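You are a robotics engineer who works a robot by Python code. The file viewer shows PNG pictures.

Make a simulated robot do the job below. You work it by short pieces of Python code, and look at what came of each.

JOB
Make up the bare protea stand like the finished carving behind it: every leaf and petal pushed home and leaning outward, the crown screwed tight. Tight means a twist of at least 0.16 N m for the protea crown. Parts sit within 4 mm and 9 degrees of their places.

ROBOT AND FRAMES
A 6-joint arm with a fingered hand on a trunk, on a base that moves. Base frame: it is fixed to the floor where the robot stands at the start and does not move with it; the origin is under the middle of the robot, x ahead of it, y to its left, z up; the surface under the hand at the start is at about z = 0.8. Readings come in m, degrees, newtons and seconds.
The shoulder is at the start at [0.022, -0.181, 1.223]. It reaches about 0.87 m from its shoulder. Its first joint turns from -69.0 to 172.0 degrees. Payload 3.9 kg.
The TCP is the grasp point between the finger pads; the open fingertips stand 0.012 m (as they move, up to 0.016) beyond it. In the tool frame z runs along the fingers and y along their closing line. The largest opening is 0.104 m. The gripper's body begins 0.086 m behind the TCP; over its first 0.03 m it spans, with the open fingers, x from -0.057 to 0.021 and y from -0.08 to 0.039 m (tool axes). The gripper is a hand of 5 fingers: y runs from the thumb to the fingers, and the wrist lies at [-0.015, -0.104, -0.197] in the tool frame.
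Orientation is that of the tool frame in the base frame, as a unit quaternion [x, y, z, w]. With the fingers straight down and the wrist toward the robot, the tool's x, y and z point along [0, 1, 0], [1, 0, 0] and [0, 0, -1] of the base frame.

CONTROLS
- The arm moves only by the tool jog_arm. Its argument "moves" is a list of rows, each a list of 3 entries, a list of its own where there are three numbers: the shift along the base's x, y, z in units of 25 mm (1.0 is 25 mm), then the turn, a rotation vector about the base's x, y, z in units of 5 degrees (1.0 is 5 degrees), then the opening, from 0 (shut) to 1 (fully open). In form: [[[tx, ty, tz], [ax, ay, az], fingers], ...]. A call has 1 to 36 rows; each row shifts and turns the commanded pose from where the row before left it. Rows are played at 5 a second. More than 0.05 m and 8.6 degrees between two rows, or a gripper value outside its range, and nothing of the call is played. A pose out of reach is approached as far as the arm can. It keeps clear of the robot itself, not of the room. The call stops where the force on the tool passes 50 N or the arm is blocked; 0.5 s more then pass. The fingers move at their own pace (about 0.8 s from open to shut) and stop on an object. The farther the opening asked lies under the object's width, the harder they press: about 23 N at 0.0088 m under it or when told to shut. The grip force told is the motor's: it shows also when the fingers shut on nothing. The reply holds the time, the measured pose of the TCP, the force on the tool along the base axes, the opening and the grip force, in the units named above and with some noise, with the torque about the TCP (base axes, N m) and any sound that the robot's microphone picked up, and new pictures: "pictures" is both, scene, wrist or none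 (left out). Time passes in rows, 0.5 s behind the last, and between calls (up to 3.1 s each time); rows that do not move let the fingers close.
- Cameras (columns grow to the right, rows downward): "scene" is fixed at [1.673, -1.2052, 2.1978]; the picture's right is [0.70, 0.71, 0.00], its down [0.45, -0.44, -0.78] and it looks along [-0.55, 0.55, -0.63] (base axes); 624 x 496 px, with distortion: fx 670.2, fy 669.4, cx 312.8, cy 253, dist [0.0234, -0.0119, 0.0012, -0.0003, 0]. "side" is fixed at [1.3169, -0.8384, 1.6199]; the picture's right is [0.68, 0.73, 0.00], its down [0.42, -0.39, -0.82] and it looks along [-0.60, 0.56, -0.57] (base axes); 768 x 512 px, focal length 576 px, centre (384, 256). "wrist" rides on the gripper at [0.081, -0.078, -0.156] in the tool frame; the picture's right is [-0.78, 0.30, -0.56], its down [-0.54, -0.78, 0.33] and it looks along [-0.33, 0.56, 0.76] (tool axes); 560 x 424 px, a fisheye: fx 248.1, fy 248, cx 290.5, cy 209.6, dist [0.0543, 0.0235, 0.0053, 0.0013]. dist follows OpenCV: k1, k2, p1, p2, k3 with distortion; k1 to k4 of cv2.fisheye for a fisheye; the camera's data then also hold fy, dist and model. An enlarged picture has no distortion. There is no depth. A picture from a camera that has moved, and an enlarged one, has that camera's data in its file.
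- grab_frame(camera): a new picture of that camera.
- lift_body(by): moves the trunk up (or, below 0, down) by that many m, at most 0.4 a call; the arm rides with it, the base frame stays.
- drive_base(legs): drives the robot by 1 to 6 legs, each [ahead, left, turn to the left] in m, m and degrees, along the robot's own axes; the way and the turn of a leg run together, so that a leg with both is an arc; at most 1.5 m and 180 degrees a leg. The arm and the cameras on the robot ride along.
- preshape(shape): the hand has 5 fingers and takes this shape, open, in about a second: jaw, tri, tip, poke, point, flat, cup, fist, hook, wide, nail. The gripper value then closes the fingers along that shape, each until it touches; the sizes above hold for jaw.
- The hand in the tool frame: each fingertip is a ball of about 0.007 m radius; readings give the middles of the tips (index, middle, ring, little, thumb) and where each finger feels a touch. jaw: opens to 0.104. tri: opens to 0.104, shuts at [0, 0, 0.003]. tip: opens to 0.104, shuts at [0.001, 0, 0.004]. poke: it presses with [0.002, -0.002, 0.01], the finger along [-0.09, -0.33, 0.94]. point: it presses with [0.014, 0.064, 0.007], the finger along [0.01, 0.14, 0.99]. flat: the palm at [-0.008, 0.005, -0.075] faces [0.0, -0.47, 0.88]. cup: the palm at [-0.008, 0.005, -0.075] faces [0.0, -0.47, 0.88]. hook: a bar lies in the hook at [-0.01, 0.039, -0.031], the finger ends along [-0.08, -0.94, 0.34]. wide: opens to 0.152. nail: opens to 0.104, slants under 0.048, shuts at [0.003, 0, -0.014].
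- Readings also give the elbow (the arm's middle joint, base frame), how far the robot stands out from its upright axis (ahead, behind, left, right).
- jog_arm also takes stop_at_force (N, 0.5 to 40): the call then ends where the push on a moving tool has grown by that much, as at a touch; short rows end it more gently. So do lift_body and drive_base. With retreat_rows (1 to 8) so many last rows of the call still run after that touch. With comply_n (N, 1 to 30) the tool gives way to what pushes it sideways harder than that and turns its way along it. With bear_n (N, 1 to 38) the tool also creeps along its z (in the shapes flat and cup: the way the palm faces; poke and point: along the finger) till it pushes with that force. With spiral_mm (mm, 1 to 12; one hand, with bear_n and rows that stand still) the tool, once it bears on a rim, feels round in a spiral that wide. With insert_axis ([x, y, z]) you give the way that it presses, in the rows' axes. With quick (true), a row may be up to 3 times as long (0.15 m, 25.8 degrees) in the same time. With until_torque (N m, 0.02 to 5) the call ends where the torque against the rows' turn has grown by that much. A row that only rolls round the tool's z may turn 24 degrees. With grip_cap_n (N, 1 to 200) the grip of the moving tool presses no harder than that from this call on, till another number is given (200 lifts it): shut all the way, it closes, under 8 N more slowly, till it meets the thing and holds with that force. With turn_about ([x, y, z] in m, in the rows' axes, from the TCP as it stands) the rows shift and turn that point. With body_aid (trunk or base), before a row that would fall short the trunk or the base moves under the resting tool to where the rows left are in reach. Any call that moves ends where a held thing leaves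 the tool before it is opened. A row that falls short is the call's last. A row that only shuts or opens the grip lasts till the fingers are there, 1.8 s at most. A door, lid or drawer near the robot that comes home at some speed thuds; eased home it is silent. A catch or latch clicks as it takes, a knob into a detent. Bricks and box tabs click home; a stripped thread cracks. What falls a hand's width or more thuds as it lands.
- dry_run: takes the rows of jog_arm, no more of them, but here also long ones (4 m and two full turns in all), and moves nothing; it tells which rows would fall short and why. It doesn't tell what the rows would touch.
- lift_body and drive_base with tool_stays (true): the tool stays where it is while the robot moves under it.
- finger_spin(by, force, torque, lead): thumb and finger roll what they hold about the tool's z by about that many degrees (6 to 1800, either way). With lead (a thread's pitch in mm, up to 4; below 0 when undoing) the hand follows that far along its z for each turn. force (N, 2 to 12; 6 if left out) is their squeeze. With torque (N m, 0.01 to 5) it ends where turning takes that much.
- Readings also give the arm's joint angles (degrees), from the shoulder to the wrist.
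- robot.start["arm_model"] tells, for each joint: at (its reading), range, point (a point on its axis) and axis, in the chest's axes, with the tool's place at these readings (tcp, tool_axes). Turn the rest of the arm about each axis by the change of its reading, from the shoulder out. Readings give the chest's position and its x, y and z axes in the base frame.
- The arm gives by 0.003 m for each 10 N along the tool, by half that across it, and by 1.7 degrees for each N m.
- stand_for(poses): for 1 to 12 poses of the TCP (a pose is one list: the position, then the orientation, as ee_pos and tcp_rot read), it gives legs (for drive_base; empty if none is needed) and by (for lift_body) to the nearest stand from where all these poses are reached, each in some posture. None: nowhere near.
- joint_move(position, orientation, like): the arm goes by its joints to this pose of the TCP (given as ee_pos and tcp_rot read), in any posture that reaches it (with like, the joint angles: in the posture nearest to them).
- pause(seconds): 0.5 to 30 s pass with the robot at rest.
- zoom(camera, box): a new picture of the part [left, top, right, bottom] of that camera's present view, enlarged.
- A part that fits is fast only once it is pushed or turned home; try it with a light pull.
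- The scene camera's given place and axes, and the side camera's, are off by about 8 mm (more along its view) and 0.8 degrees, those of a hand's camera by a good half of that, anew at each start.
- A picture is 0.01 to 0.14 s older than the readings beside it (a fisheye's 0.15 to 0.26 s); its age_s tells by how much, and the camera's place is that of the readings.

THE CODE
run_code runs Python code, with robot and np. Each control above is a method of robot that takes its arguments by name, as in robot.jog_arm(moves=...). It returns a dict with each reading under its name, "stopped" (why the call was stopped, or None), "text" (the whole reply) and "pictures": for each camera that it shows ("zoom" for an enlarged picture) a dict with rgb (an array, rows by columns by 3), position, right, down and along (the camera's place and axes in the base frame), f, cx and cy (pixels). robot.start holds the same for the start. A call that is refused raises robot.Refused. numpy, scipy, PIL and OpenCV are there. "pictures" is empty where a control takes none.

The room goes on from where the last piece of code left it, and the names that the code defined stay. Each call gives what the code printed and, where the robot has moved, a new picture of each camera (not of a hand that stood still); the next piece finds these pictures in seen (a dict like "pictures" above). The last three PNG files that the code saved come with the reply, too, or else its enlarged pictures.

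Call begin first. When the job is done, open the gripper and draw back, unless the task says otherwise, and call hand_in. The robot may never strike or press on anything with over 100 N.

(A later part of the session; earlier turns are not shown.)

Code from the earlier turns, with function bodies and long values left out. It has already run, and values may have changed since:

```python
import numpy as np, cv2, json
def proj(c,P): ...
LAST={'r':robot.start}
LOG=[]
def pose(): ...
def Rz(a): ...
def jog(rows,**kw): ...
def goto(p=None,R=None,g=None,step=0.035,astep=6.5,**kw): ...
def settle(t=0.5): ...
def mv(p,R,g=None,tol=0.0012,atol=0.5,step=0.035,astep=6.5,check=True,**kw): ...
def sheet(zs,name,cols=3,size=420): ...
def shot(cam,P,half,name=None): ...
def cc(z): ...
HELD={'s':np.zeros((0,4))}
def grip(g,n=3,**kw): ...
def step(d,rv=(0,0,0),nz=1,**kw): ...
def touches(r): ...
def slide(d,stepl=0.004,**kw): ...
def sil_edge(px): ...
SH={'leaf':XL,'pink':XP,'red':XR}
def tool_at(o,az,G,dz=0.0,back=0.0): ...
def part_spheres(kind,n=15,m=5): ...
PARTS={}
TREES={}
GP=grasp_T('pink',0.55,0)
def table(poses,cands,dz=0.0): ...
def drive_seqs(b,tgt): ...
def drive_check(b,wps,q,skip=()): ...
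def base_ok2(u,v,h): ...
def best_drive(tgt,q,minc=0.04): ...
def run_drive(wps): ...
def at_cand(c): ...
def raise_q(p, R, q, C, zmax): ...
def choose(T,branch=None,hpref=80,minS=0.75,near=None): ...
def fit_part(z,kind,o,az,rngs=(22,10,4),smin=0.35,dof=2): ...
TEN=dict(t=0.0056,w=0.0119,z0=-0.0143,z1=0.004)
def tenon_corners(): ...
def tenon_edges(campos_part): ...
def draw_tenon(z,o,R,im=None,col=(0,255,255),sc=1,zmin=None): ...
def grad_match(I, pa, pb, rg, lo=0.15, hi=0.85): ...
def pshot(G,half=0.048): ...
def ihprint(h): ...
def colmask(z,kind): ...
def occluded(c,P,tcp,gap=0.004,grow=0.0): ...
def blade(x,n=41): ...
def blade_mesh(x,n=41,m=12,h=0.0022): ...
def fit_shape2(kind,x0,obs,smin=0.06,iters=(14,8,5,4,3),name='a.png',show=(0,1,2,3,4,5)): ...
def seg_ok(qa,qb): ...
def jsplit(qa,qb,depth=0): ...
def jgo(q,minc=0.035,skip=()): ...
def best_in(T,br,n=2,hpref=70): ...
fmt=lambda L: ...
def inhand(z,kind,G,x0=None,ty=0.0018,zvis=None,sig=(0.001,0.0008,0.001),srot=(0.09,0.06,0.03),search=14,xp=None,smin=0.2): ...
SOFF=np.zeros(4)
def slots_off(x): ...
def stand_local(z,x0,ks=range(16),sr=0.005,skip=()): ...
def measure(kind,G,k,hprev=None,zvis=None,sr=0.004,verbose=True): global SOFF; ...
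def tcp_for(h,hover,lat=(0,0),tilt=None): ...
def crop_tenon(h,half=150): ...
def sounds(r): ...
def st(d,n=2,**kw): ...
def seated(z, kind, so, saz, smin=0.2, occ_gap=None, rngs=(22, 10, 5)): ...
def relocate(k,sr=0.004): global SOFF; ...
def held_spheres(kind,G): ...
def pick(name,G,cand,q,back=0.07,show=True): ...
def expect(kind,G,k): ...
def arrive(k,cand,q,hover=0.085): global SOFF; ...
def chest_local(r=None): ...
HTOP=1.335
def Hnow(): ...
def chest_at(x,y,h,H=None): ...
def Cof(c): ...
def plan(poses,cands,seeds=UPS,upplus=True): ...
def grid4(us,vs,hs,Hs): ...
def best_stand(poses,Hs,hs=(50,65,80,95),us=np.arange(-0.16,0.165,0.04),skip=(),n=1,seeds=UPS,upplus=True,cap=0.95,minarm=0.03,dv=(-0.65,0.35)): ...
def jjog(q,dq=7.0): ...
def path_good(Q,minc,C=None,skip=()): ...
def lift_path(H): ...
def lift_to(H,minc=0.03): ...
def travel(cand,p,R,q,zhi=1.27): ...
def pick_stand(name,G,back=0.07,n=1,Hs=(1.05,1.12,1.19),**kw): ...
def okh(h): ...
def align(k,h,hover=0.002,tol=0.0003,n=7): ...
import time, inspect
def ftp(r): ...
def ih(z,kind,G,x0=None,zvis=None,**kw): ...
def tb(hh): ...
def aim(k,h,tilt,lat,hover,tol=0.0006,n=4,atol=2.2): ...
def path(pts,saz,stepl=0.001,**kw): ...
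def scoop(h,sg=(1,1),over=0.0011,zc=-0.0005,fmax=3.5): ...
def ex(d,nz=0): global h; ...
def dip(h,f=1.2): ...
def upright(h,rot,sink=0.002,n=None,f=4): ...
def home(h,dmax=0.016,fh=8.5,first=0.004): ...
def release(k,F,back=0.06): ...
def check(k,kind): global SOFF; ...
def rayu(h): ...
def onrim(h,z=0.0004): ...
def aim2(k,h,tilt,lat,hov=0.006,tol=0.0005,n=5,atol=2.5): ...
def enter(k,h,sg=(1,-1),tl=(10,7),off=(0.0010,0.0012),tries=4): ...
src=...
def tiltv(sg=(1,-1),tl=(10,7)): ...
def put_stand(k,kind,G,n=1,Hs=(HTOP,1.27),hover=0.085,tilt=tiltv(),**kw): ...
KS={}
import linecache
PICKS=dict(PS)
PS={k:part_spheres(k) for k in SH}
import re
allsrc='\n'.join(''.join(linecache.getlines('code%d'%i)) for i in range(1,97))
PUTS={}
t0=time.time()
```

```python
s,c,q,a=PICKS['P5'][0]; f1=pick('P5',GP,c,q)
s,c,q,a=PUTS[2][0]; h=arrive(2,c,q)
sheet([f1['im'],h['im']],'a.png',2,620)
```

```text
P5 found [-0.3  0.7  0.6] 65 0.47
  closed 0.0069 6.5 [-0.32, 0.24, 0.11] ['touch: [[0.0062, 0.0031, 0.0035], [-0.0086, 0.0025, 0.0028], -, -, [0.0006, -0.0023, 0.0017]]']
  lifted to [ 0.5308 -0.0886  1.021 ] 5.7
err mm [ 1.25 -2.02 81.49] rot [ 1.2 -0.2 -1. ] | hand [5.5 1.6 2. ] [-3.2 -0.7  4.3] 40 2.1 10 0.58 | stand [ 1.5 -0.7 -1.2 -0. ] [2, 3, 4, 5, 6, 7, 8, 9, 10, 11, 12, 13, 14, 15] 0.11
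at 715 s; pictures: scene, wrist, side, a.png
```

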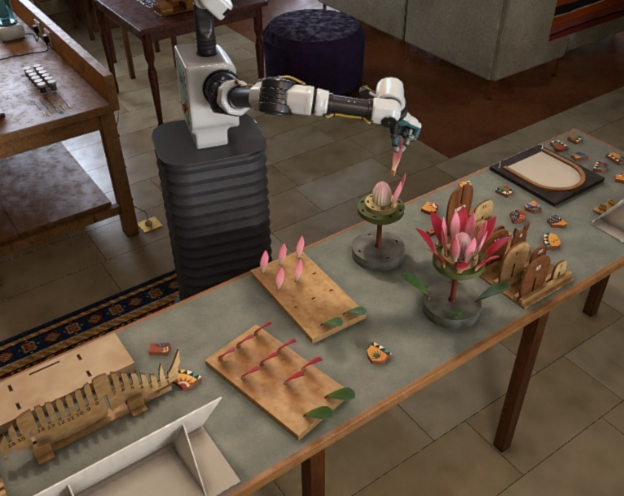

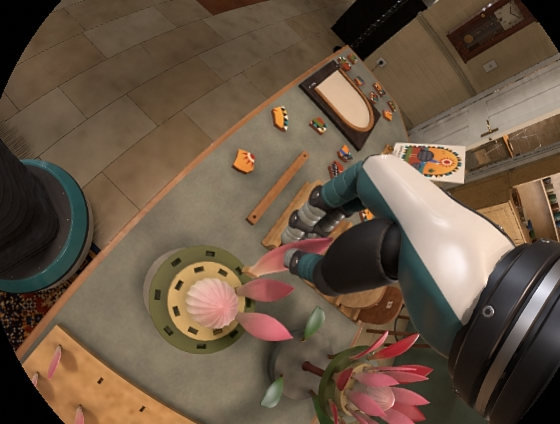

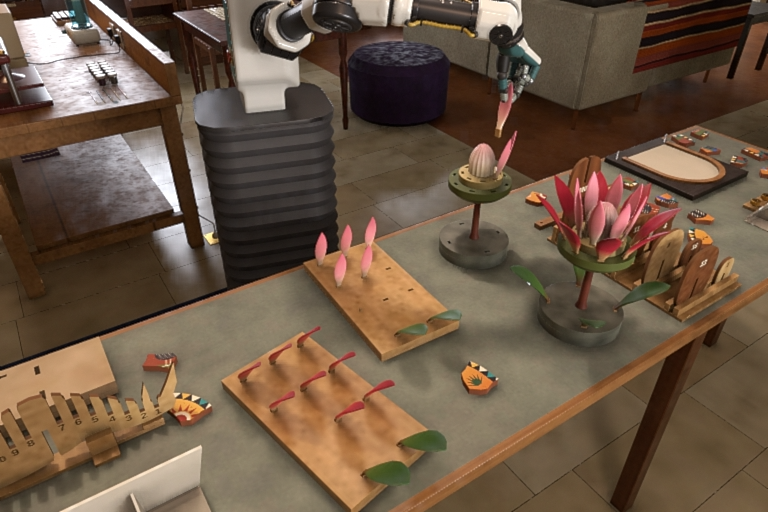

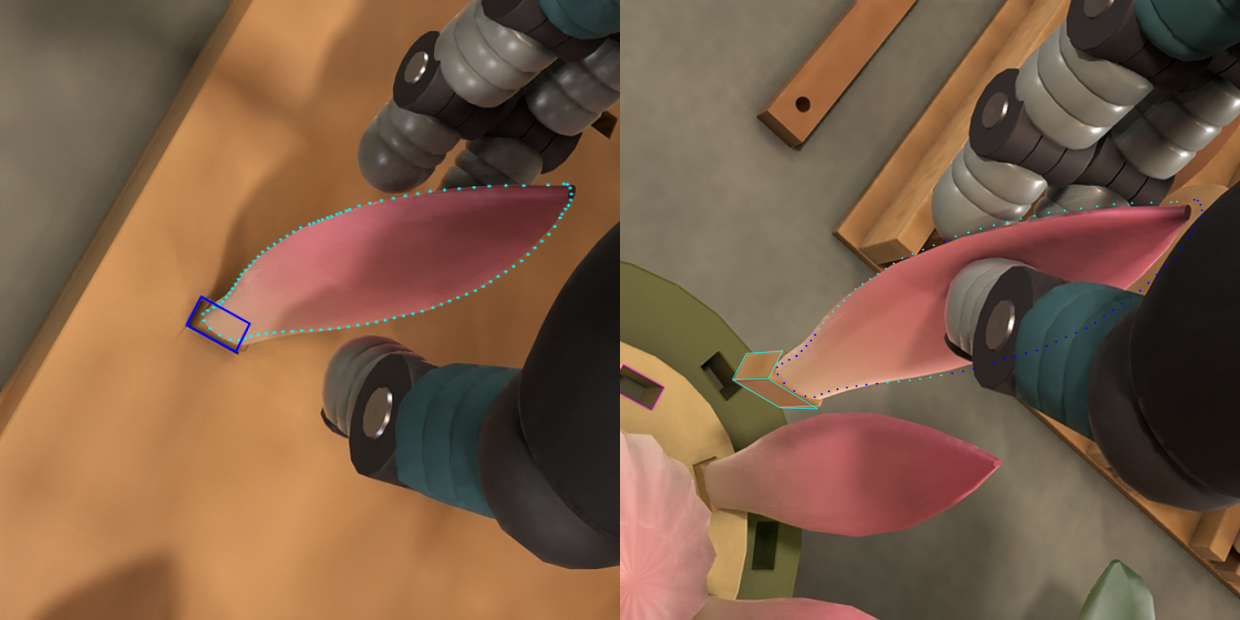

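```python
z=h['z']; m=colmask(z,'pink'); print(m.dtype,m.min(),m.max())
mm=np.clip(m.astype(float),0,1); sheet([np.asarray(z['rgb']),np.repeat((mm*255).astype(np.uint8)[...,None],3,2)],'a.png',2,620)
```

```text
bool False True
at 715 s; pictures: a.png
```

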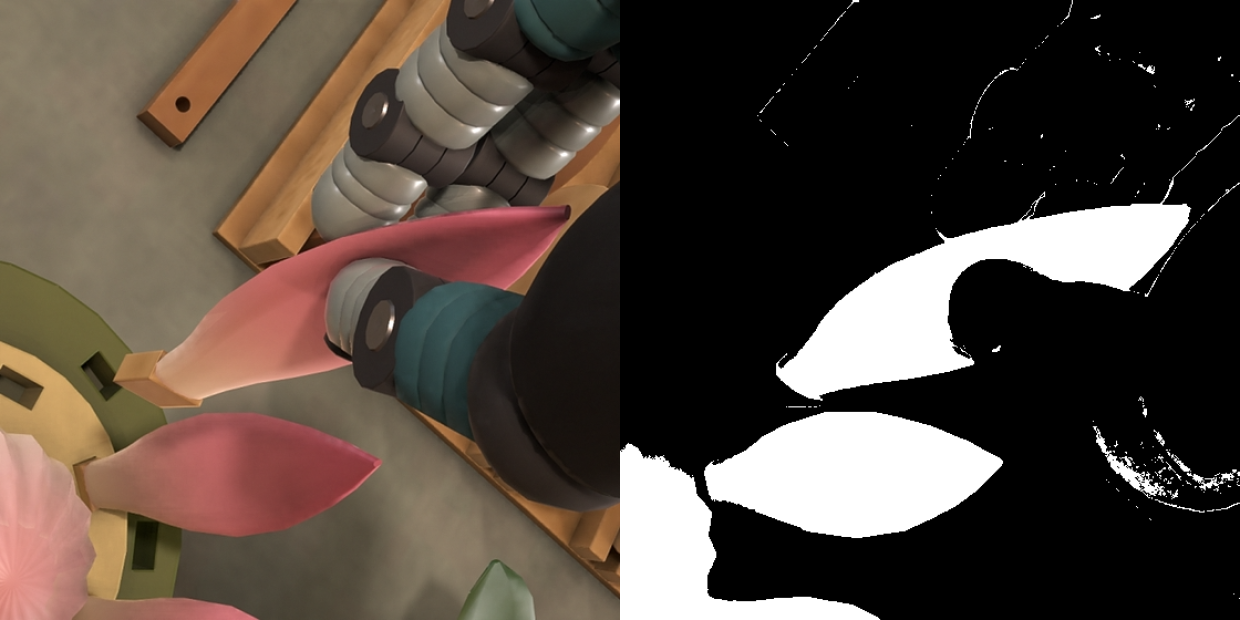

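```python
_colmask0=colmask
def colmask(z,kind):
    m=_colmask0(z,kind).astype(np.uint8)
    return cv2.morphologyEx(m,cv2.MORPH_OPEN,np.ones((3,3),np.uint8))>0 if z.get('cam','wrist')=='wrist' else m>0
ims=[]
for x0 in (None,np.r_[np.radians([5,2,-8]),0,0.001,0.001],h['x']):
    hh=ih(z,'pink',GP,x0); print(np.degrees(hh['x'][:3]).round(1),(hh['x'][3:]*1000).round(1),hh['nb'],round(hh['eb'],1),hh['nt'],round(hh['et'],2),tb(hh).round(1)); ims.append(hh['im'])
sheet(ims[:2],'a.png',2,640); ftp(LAST['r'])
```

```text
[5.2 1.  2.1] [-3.  -0.6  6.1] 57 1.5 10 0.52 [-1.6 -7.2 84.4]
[5.2 1.  1.8] [-3.  -0.6  6. ] 57 1.4 10 0.62 [-1.6 -7.2 84.3]
[5.2 1.  2. ] [-3.  -0.6  6. ] 57 1.5 10 0.69 [-1.6 -7.2 84.3]
715.4 [8.1 7.1 3.4] [-9.   9.3  3.9] [ 0.2 -5.7  1.7] 5.3 0.0038
at 715 s; pictures: a.png
```

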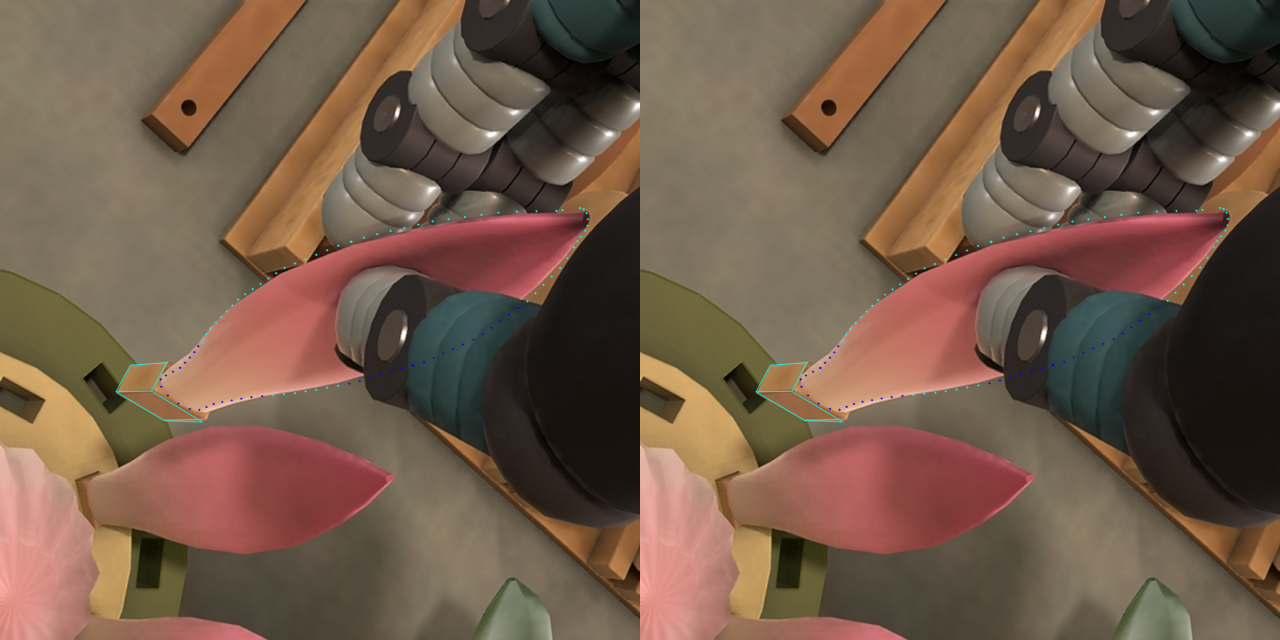

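```python
p,R=pose(); z2=shot('side',p+R.apply([0,0,0.02]),0.075); z3=shot('scene',p+R.apply([0,0,0.02]),0.075)
def ovl(z2,hh,kind='pink'):
    im=np.asarray(z2['rgb']).copy(); c=cc(z2); o_,R_=hh['W']; M=blade_mesh(SH[kind]); px=proj(c,o_+R_.apply(M.reshape(-1,3))); idx,_=sil_edge(px.reshape(*M.shape[:2],2))
    for u,v in px[idx]: cv2.circle(im,(int(u*16),int(v*16)),12,(0,255,255),-1,cv2.LINE_AA,4)
    draw_tenon(z2,o_,R_,im); p,R=z2['tcp']
    for f in np.array(LAST['r']['fingertips'])[[0,1,4]]:
        u,v=proj(c,p+R.apply(f))[0]; cv2.circle(im,(int(u),int(v)),int(0.007/np.linalg.norm(p-c['position'])*c['f']),(255,255,0),1,cv2.LINE_AA)
    return im
sheet([ovl(z2,hh),ovl(z3,hh)],'a.png',2,760)
```

```text
at 715 s; pictures: a.png
```

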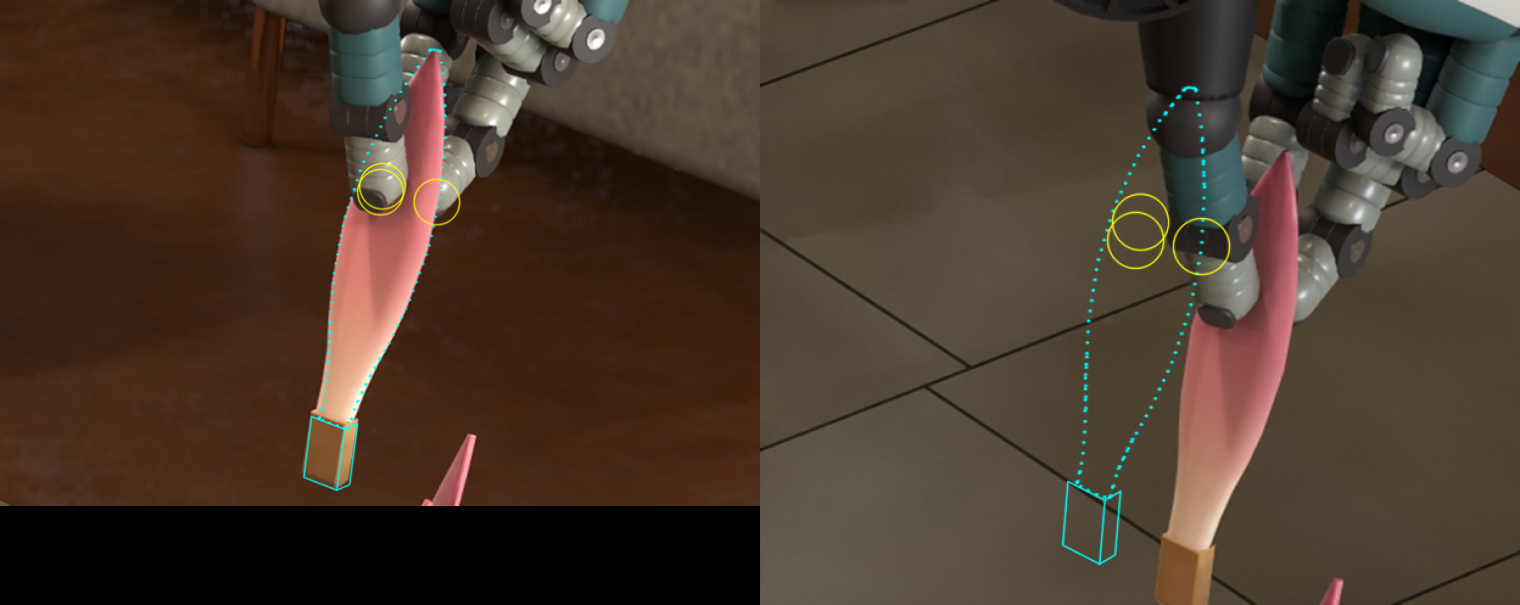

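```python
h=measure('pink',GP,2,hh)
h,CR,ok=enter(2,h); print(ok)
sheet(CR[-8:],'a.png',4,330)
```

```text
err mm [ 1.55 -2.61 79.62] rot [ 0.6 -0.6 -0.9] | hand [5.2 1.  1.9] [-3.  -0.6  6. ] 57 1.5 10 0.67 | stand [ 1.5 -0.7 -1.1 -0. ] [2, 3, 4, 5, 6, 7, 8, 9, 10, 11, 12, 13, 14, 15] 0.11
err mm [-0.62  1.87 21.72] rot [ 6.8  8.4 -0.1] | hand [3.9 0.9 1.8] [-2.6 -0.9  5.3] 53 1.4 10 0.5 | stand [ 1.3  0.6 -0.6 -0. ] [3, 4, 5, 6, 10, 11, 12, 13, 14, 15] 0.14
err mm [-1.18  1.83  8.11] rot [8.2 9.9 2.1] | hand [ 3.8  1.4 -0.7] [-2.  -1.1  5. ] 57 0.4 10 0.65 | stand [ 0.3  1.1 -1.4 -0. ] [3, 4, 5, 6, 10, 11, 12, 13, 14, 15] 0.14
err mm [-0.68  1.47  6.56] rot [ 6.4 10.3 -2.3] | hand [4.  0.9 4. ] [-2.9 -1.   5.5] 56 1.7 10 0.41 | stand [0.6 0.2 0.2 0. ] [3, 4, 5, 6, 10, 11, 12, 13, 14, 15] 0.13
err mm [-1.53  2.31  6.77] rot [ 6.1 11.5 -1.5] | hand [5.  0.4 3.3] [-2.1 -1.5  4.7] 56 2.0 10 0.69 | stand [ 1.7 -0.   0.4  0. ] [3, 4, 5, 6, 10, 11, 12, 13, 14, 15] 0.13
err mm [-1.42  2.87  7.22] rot [ 6.1 11.2 -1.5] | hand [5.  0.4 3.4] [-2.1 -1.5  4.7] 56 1.8 10 0.63 | stand [ 1.9  0.5  0.  -0. ] [3, 4, 5, 6, 10, 11, 12, 13, 14, 15] 0.15
STOPPED stopped in row 9: the force on the tool changed by as much as was asked; the commanded pose now lies on the row's line, as far along as the tool got
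  dip True 4.0 of 7.2 [0.1 0.2 0.9]
err mm [-0.99  1.87  3.44] rot [ 6.9 10.8 -0.7] | hand [4.4 1.  2.4] [-2.3 -1.5  4.5] 55 1.5 10 0.62 | stand [ 1.   0.5 -0.1 -0. ] [3, 4, 5, 6, 10, 11, 12, 13, 14, 15] 0.15
  at rim [-1.1 -1.3]
err mm [0.26 0.08 3.03] rot [ 7.2 11.   0.1] | hand [4.6 1.1 1.5] [-2.2 -1.5  4.8] 56 1.4 10 0.4 | stand [ 1.6 -0.4 -0.7 -0.1] [3, 4, 5, 6, 10, 11, 12, 13, 14, 15] 0.12
  after slide [0.2 0.5]
  sink False 1.7
  upright False [-0.2  0.   0. ]
  deeper False 2.6 [-0.3 -0.2 -0. ]
err mm [ 0.49 -0.7  -5.92] rot [0.1 0.5 0.5] | hand [5.1 1.2 1.4] [-2.4 -1.2  5.2] 57 1.5 10 0.8 | stand [ 1.5 -0.6 -0.2  0.1] [3, 4, 5, 6, 8, 10, 11, 12, 13, 14, 15] 0.18
True
at 738 s; pictures: scene, wrist, side, a.png
```

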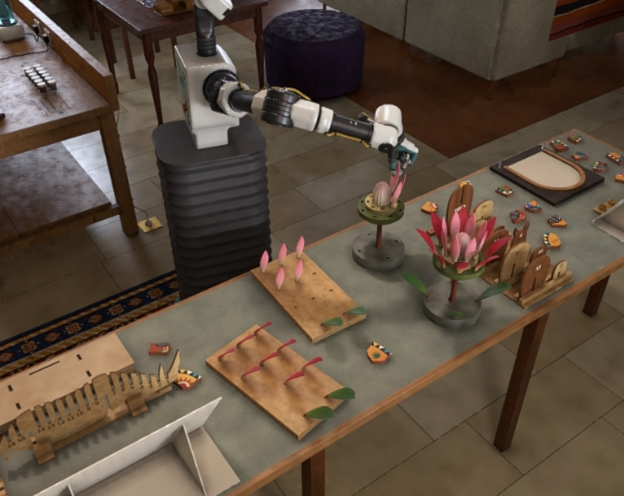

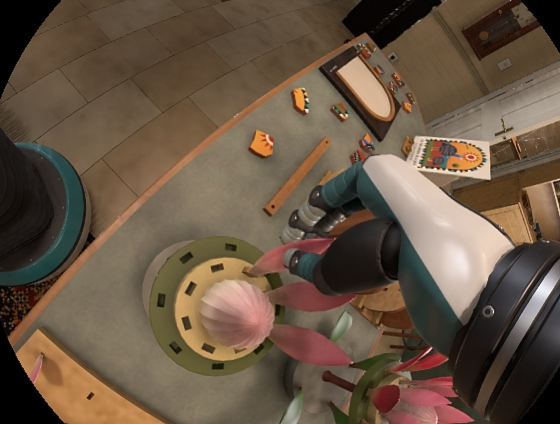

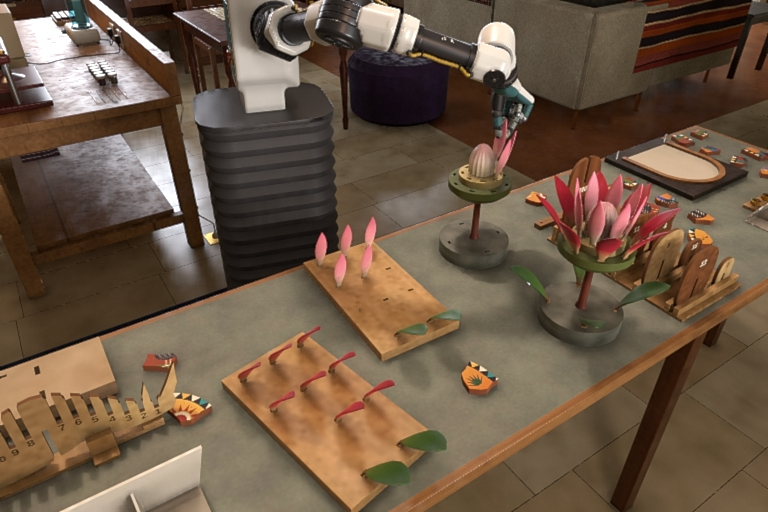

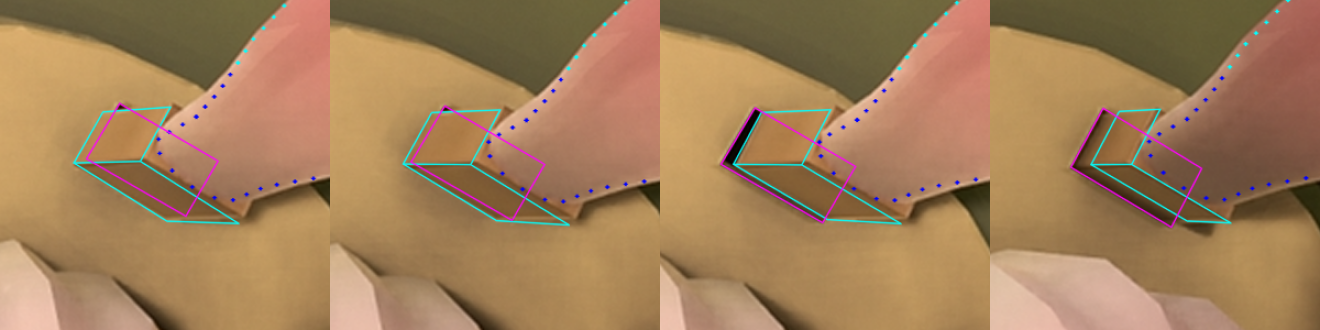

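```python
def home(h,dmax=0.018,fh=8.5,first=0.002):
    saz=h['slot'][1]; p0=pose()[0]
    r=slide([0,0,-first],0.001,stop_at_force=2.5); grip(0,2,grip_cap_n=23); tot=first if not r['stopped'] else (p0-pose()[0])[2]; out=[]
    while tot<dmax:
        r=slide([0,0,-0.0015],0.00075,stop_at_force=11); r2=settle(); F=Rz(saz).inv().apply(r2['mean force']); tot+=0.0015
        out.append('%.1f:%s'%((p0-pose()[0])[2]*1000,F.round(1).tolist()))
        if F[2]>fh or r['stopped']: break
    print('  home',' '.join(out)); return F
F=home(h); zz=shot('wrist',h['slot'][0]+[0,0,0.005],0.02)
if F[2]>7:
    release(2,F); ims=check(2,'pink'); sheet([zz]+ims,'a.png',3,450)
```

```text
home 3.5:[0.1, -0.1, 1.4] 3.9:[-0.0, 0.3, 1.8] 4.4:[0.6, 0.5, 4.1] 4.9:[-0.4, 0.6, 7.1] 5.0:[-1.1, 0.5, 9.1]
  seated 2 [0.5 0.5] -0.9 0.49
at 752 s; pictures: scene, wrist, side, a.png
```

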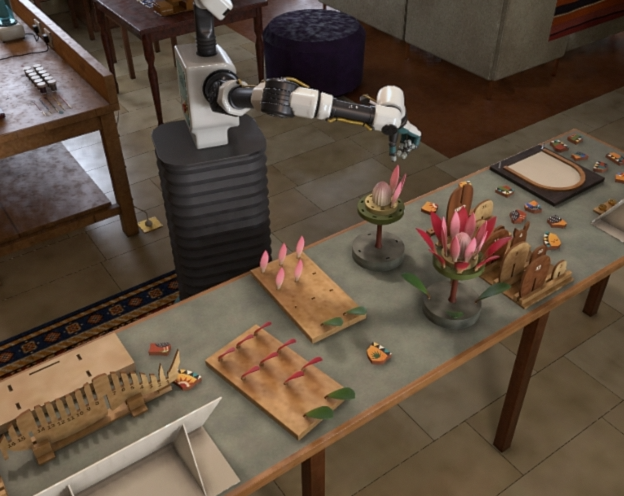

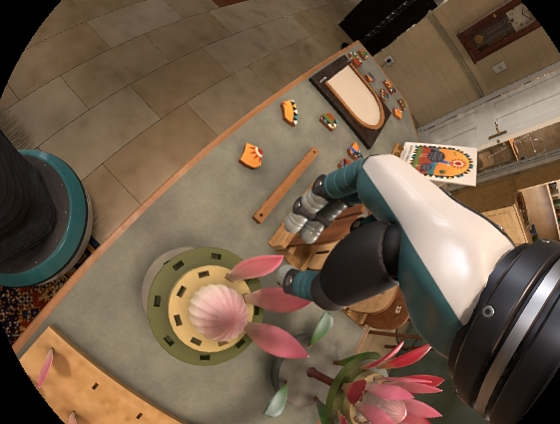

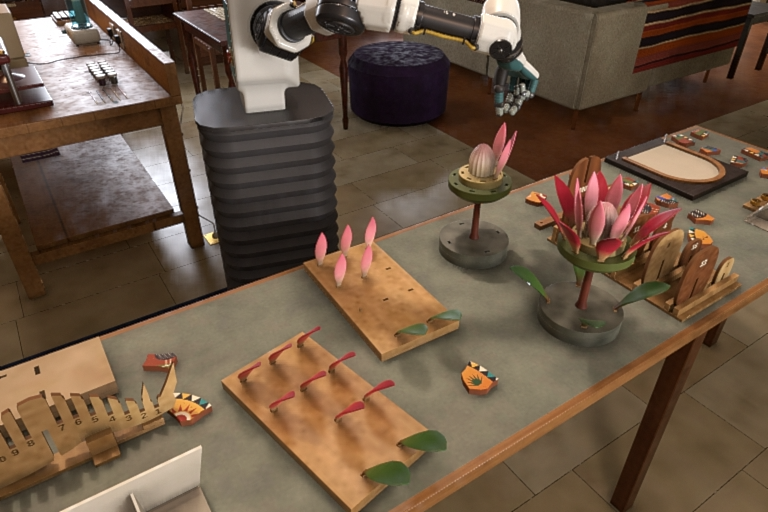

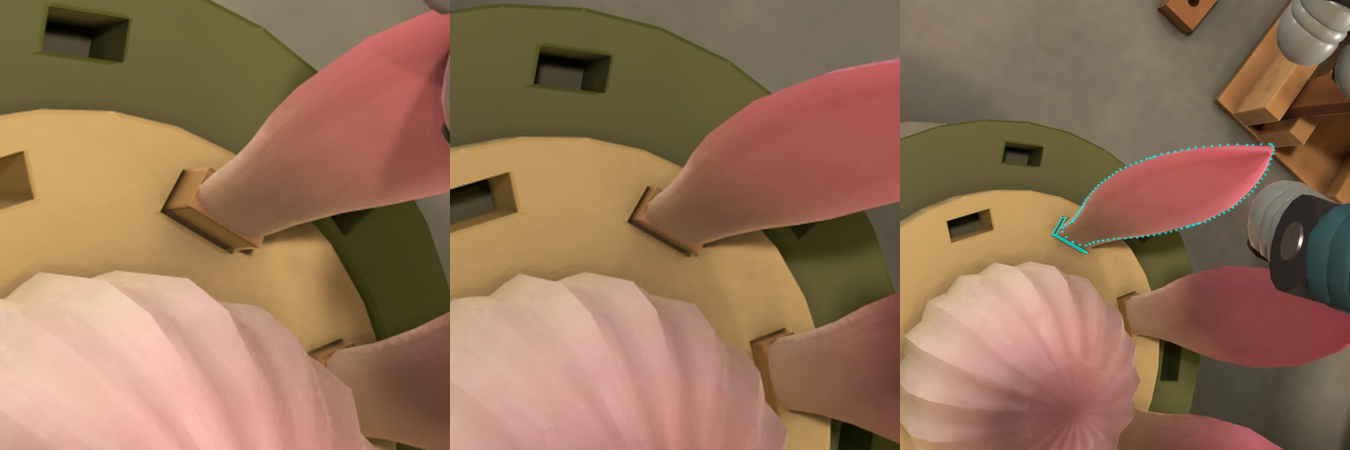

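```python
ims=[]
for k in (0,1,2):
    so,saz=slots_off(SOFF)[k]; z=shot('wrist',so+Rz(saz).apply(blade(SH['pink'],3)[0][1])*0.9,0.065); s=seated(z,'pink',so,saz); print(k,s['tilt'],s['dz'],s['mad']); ims.append(s['im'])
sheet(ims,'a.png',3,450)
for l in LOG:
    if 395<l['time_s']<470 and 'mean force' in l: print(l['time_s'],np.round(np.array(l['ee_pos'])*1000,1),l['mean force'],l['grasp_force'],[x for x in l['text'].split('\n') if 'sound' in x or 'heard' in x])
```

```text
0 [ 0.1 -0.1] 0.1 0.74
1 [0.  0.2] -1.3 0.47
2 [0.5 0.6] -0.9 0.52
395.2 [ 610.7 -173.4  887.8] [-0.72, 0.03, 0.74] 6.3 []
395.9 [ 610.6 -173.7  887.6] [-0.49, -0.04, 1.6] 23.2 []
397.6 [ 610.8 -174.2  889.4] [-0.01, -0.11, -0.73] 22.7 []
398.8 [ 610.5 -173.8  892.2] [0.16, -0.51, -0.3] 22.9 []
400.0 [ 610.6 -174.8  895.3] [0.1, -0.4, -0.48] 22.8 []
401.3 [ 609.7 -174.4  900.5] [0.09, 0.22, -0.12] 23.6 []
402.5 [ 610.4 -174.5  902.7] [0.17, 0.01, -0.43] 23.1 []
403.8 [ 611.3 -174.6  905.5] [-0.64, -0.5, -0.14] 22.9 []
405.3 [ 611.3 -175.   909.7] [-0.42, -0.13, 0.23] 22.7 []
406.8 [ 611.6 -173.1  911.5] [0.19, 0.16, -0.04] 23.3 []
421.9 [ 640.5  142.6 1138.3] [0.25, -0.01, -0.19] 22.7 []
423.4 [ 634.4  145.1 1133.5] [0.01, 0.6, -0.06] 22.9 []
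428.8 [ 637.1  142.7 1103.5] [-0.12, 0.12, -0.4] 22.9 []
430.8 [ 637.2  142.7 1103.6] [-0.08, -0.03, -0.17] 23.2 []
432.3 [ 634.3  143.5 1100.7] [-0.08, 0.05, -0.32] 22.8 []
433.5 [ 635.6  143.5 1101.7] [0.3, 0.04, -0.04] 22.7 []
434.6 [ 636.1  142.8 1101.2] [0.5, -0.25, 0.25] 23.2 []
436.8 [ 635.5  143.8 1095.4] [0.08, 0.41, -0.08] 22.9 []
438.3 [ 635.7  143.9 1093.7] [-0.02, 0.29, -0.02] 23.2 []
439.7 [ 637.6  145.  1090.7] [-0.08, -0.5, -0.16] 22.9 []
441.0 [ 635.9  143.7 1091.1] [-0.01, 0.06, -0.17] 23.3 []
442.6 [ 635.7  143.3 1087.4] [-0.03, 0.33, 0.88] 22.8 []
443.9 [ 637.3  144.5 1087.2] [-0.32, 0.24, 1.55] 22.4 []
445.5 [ 637.1  142.7 1084.4] [-0.06, 0.72, 1.49] 23.3 []
447.7 [ 635.4  143.2 1082.5] [0.1, 0.71, 1.19] 23.2 []
449.4 [ 635.4  144.4 1082.8] [0.31, 0.5, 2.08] 22.9 []
450.8 [ 635.8  143.3 1081.4] [0.94, 0.79, 5.1] 22.9 []
452.7 [ 635.1  142.1 1082.3] [0.76, 0.59, 6.57] 23.1 []
454.1 [ 635.2  142.5 1082. ] [1.34, 0.16, 9.15] 23.1 []
455.8 [ 637.6  143.6 1080.7] [0.93, -0.44, 10.56] 22.9 []
457.5 [ 636.7  142.3 1080.7] [0.42, -0.86, 7.94] 22.6 []
458.8 [ 636.6  142.7 1080.8] [0.13, -0.96, 5.08] 23.2 []
460.4 [ 636.1  142.5 1080.7] [0.32, -0.44, 3.54] 23.0 []
462.3 [ 636.6  143.6 1081.7] [-0.57, -0.56, -0.64] 22.9 []
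464.7 [ 636.   142.8 1083.9] [0.24, 0.33, 2.53] 22.9 []
467.2 [ 636.6  142.  1085. ] [-1.76, -0.38, -2.87] 23.1 []
469.0 [ 637.   142.3 1084.4] [-0.5, -0.44, 2.07] 22.7 []
at 752 s; pictures: a.png
```

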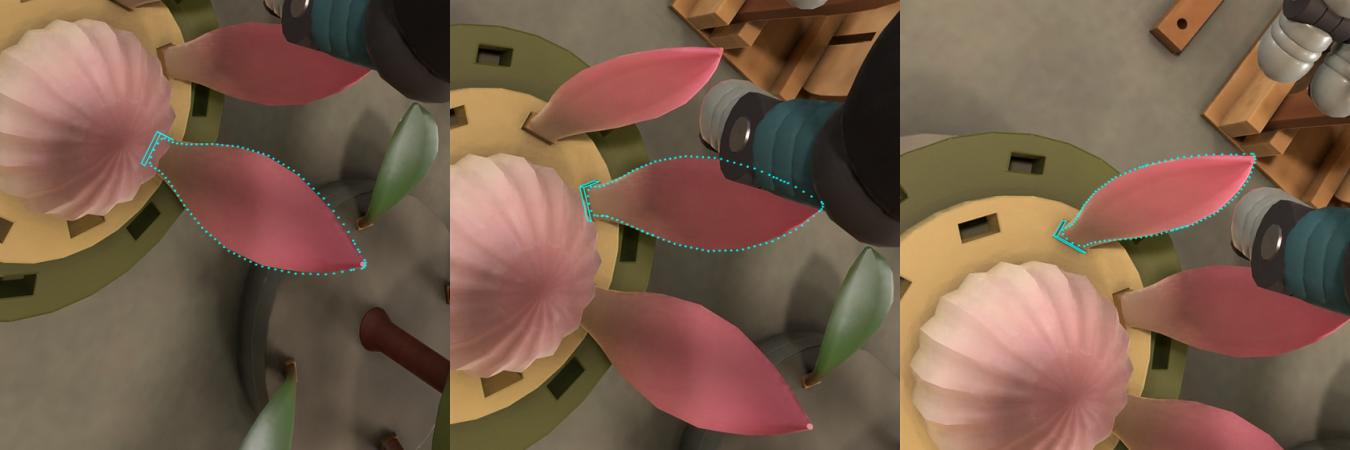

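```python
so,saz=slots_off(SOFF)[2]; pg,Rg=tool_at(so,saz,GP)
mv(*tool_at(so,saz,GP,back=0.055)); r=slide(pg-pose()[0],0.006,stop_at_force=3); assert not r['stopped']
r=jog([[[0,0,0],[0,0,0],g] for g in (0.14,0.09,0.06,0.03,0.0,0.0,0.0,0.0)],grip_cap_n=15); print(r['finger_gap'],touches(r))
fr=lambda: Rz(saz).inv().apply(settle(1.0)['mean force'])
F=fr(); print('start',F.round(2)); p0=pose()[0]; ims=[shot('wrist',so+[0,0,0.004],0.015)]
for i in range(6):
    step(Rz(saz).apply([np.clip(F[0]-0.22*F[2],-1,1)*0.0004,np.clip(F[1],-1,1)*0.0004,0.0008]),nz=0); F=fr(); print(i,((pose()[0]-p0)[2]*1000).round(1),F.round(2),sounds(LAST['r']))
    if i%2: ims.append(shot('wrist',so+[0,0,0.004],0.015))
    if F[2]<-4: break
sheet(ims,'a.png',4,340)
```

```text
0.0045 ['touch: [[0.0081, 0.0042, 0.0037], [-0.0084, 0.0027, 0.0029], -, -, [-0.0001, -0.0011, 0.002]]']
start [ 0.19  0.1  -0.1 ]
0 2.5 [-0.08  0.26  0.14] []
1 4.0 [ 0.35  0.23 -0.22] []
2 4.1 [ 0.17  0.03 -0.17] []
3 4.1 [-0.02  0.21 -0.21] []
4 5.6 [-0.02  0.23 -0.74] []
5 5.6 [ 0.24 -0.   -0.83] []
at 768 s; pictures: scene, wrist, side, a.png
```

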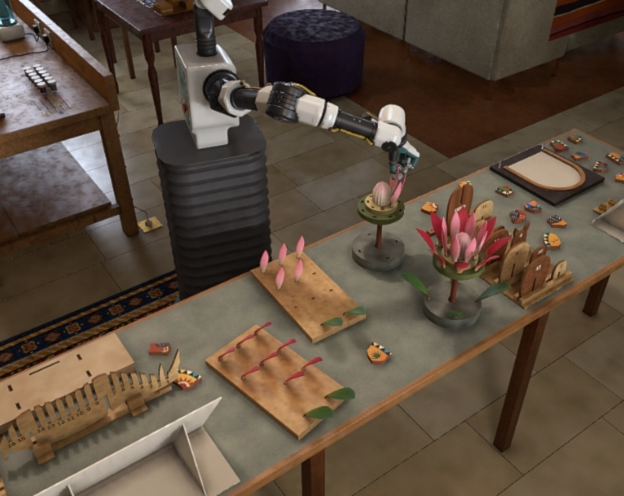

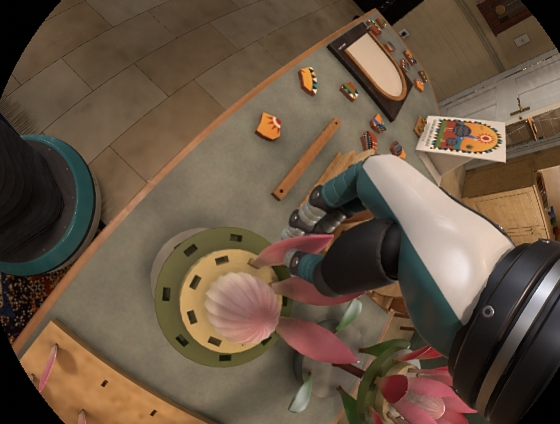

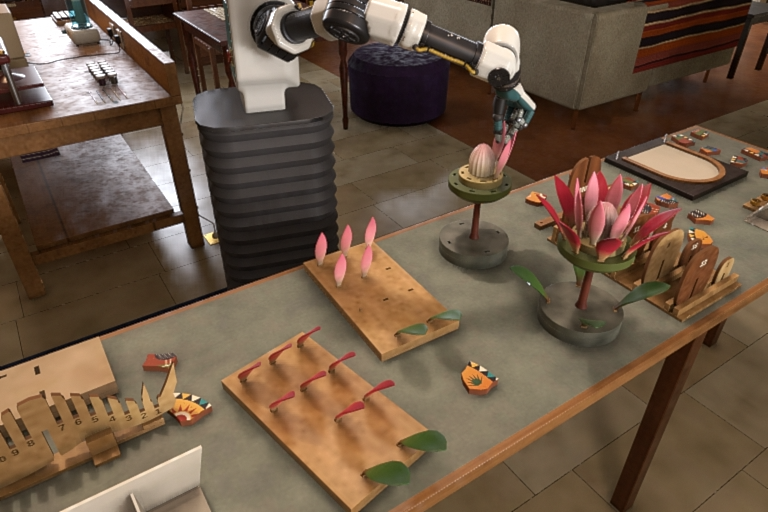

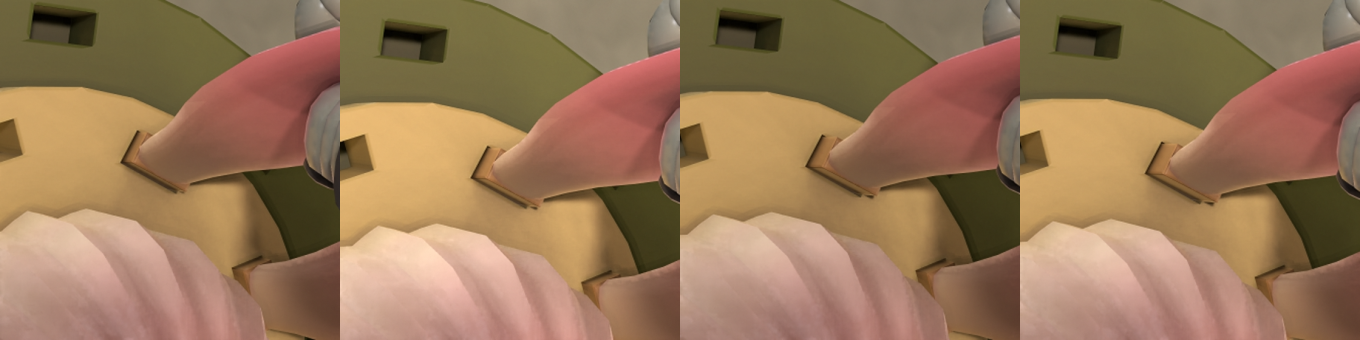

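```python
grip(0,2,grip_cap_n=23); F=fr(); print(F.round(2)); ims=[]
for i in range(18):
    step(Rz(saz).apply([np.clip(F[0]-0.22*F[2],-2,2)*0.0003,np.clip(F[1],-2,2)*0.0003,-0.001]),nz=0); F=fr(); print(i,(Rz(saz).inv().apply(pose()[0]-p0)*1000).round(1),F.round(2),sounds(LAST['r']))
    if F[2]>15: break
ims.append(shot('wrist',so+[0,0,0.004],0.015)); print('back')
for i in range(18):
    step(Rz(saz).apply([np.clip(F[0]-0.22*F[2],-2,2)*0.0003,np.clip(F[1],-2,2)*0.0003,0.0016 if F[2]>4 else 0.0008]),nz=0); F=fr(); print(i,(Rz(saz).inv().apply(pose()[0]-p0)*1000).round(1),F.round(2),sounds(LAST['r']))
    if F[2]<-2.5 or (pose()[0]-p0)[2]>0.005: break
ims.append(shot('wrist',so+[0,0,0.004],0.015))
sheet(ims,'a.png',2,450)
```

```text
[-0.18  0.05 -0.33]
0 [-0.7 -0.1  5.7] [ 0.13 -0.03 -0.8 ] []
1 [-1.  -1.5  3.7] [0.5  0.29 0.27] []
2 [ 1.2 -0.9  2.8] [0.19 0.04 1.25] []
3 [-0.4 -0.5  2. ] [0.25 0.04 1.1 ] []
4 [-0.4  0.8  2.3] [ 0.14 -0.31  1.41] []
5 [ 0.7 -0.2  1.5] [-0.14 -0.05  2.1 ] []
6 [ 1.4 -0.6  0.9] [ 0.02 -0.3   3.06] []
7 [ 1.3 -0.3  0.8] [ 0.54 -0.83  5.75] []
8 [ 1.9 -0.6  0.6] [ 0.75 -0.94  7.91] []
9 [ 1.4 -0.7  0.7] [ 1.36 -0.81  7.49] []
10 [ 1.3 -0.7  0.6] [ 1.87 -0.57  9.19] []
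11 [ 2.  -1.1  1.2] [ 1.2  -0.75 11.33] []
12 [ 1.5 -1.  -1. ] [ 1.54 -1.23 12.7 ] []
13 [ 1.  -0.7 -1.2] [ 2.04 -0.11 12.79] []
14 [ 1.5 -0.5 -1.2] [ 1.23 -0.16 14.32] []
15 [ 0.6 -1.3 -2.3] [ 2.42  0.58 15.64] []
back
0 [-1.7 -1.6 -2.3] [ 1.99 -0.2  10.88] []
1 [-1.  -0.7 -2.2] [ 2.11 -0.09  9.13] []
2 [-2.4 -2.7 -1.8] [1.49 0.49 5.5 ] []
3 [-2.6 -2.6 -1.5] [1.36 0.77 3.88] []
4 [-2.2 -2.2 -1.5] [1.38 0.32 3.58] []
5 [-0.4 -1.  -2.7] [0.81 0.26 2.71] []
6 [-0.5 -0.9 -2.7] [ 0.8  -0.01  2.39] []
7 [-0.8 -1.  -2.4] [0.74 0.14 0.37] []
8 [-2.6 -1.5 -0.7] [ 0.17  0.73 -1.81] []
9 [-1.8 -0.9  0.1] [ 0.2   0.17 -0.04] []
10 [-0.8 -1.2  1.4] [ 0.22  0.11 -0.39] []
11 [-0.8 -1.2  1.4] [-0.02 -0.17  0.14] []
12 [-1.3 -1.   3.2] [ 0.56  0.01 -0.23] []
13 [-0.3 -2.1  6.1] [ 0.47  0.12 -0.13] []
at 816 s; pictures: scene, wrist, side, a.png
```

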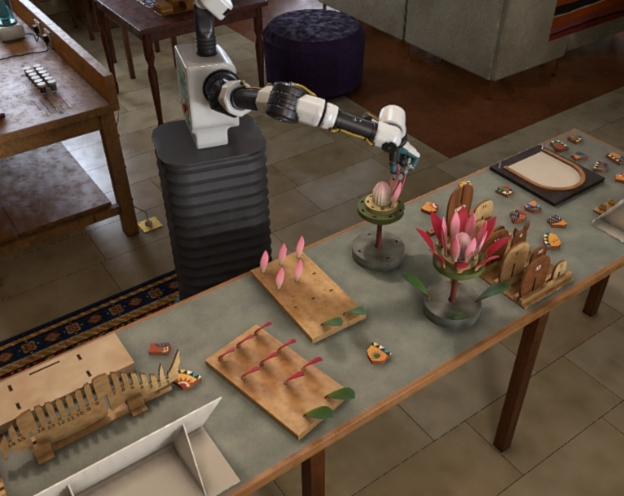

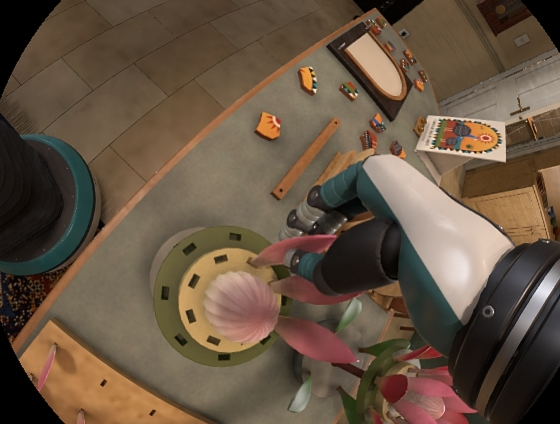

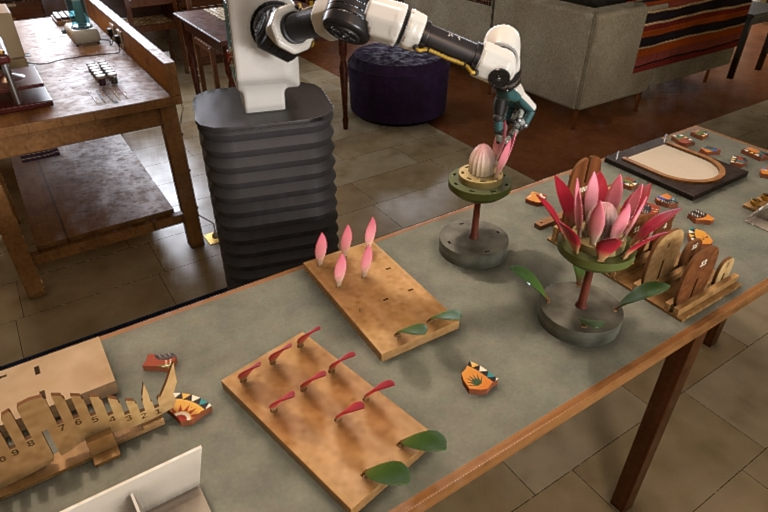

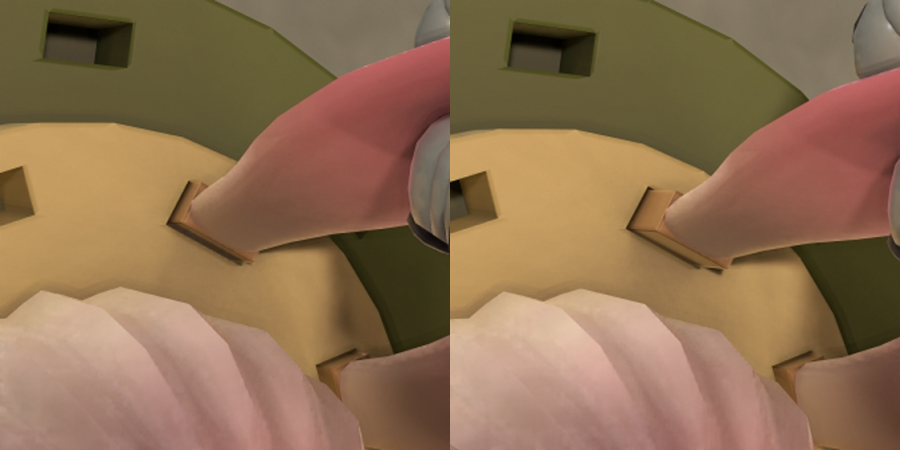

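```python
def home(h,G=None,dmax=0.02,fh=7.0,first=0.002,cap=23):
    saz=h['slot'][1]; p0=pose()[0]; G=G or HELD['G']; kk=G[0][0]/(G[0][2]+0.008)*0.8
    r=slide([0,0,-first],0.001,stop_at_force=2.5); grip(0,2,grip_cap_n=cap); tot=first if not r['stopped'] else (p0-pose()[0])[2]; out=[]; F=np.zeros(3)
    while tot<dmax:
        d=[np.clip(F[0]-kk*F[2],-2,2)*0.0004,np.clip(F[1],-2,2)*0.0003,-0.0015] if F[2]>0.8 else [0,0,-0.0015]
        r=path([d],saz,stepl=0.00085,stop_at_force=11); r2=settle(); F=Rz(saz).inv().apply(r2['mean force']); tot+=0.0015
        out.append('%.1f:%s'%((p0-pose()[0])[2]*1000,F.round(1).tolist()))
        if F[2]>fh or r['stopped']: break
    print('  home',' '.join(out)); return F
h['slot']=(so,saz)
F=home(h,GP); zz=shot('wrist',so+[0,0,0.005],0.02)
if F[2]>6:
    release(2,F); ims=check(2,'pink'); sheet([zz]+ims,'a.png',3,450)
```

```text
home 4.3:[0.1, 0.0, 0.7] 4.3:[-0.2, 0.4, 0.4] 7.3:[0.3, 0.1, 0.3] 7.6:[0.6, 0.0, 1.7] 8.1:[0.4, -0.6, 5.8] 8.4:[0.7, -0.6, 7.2]
  seated 2 [-0.   0.9] -2.5 0.46
at 831 s; pictures: scene, wrist, side, a.png
```

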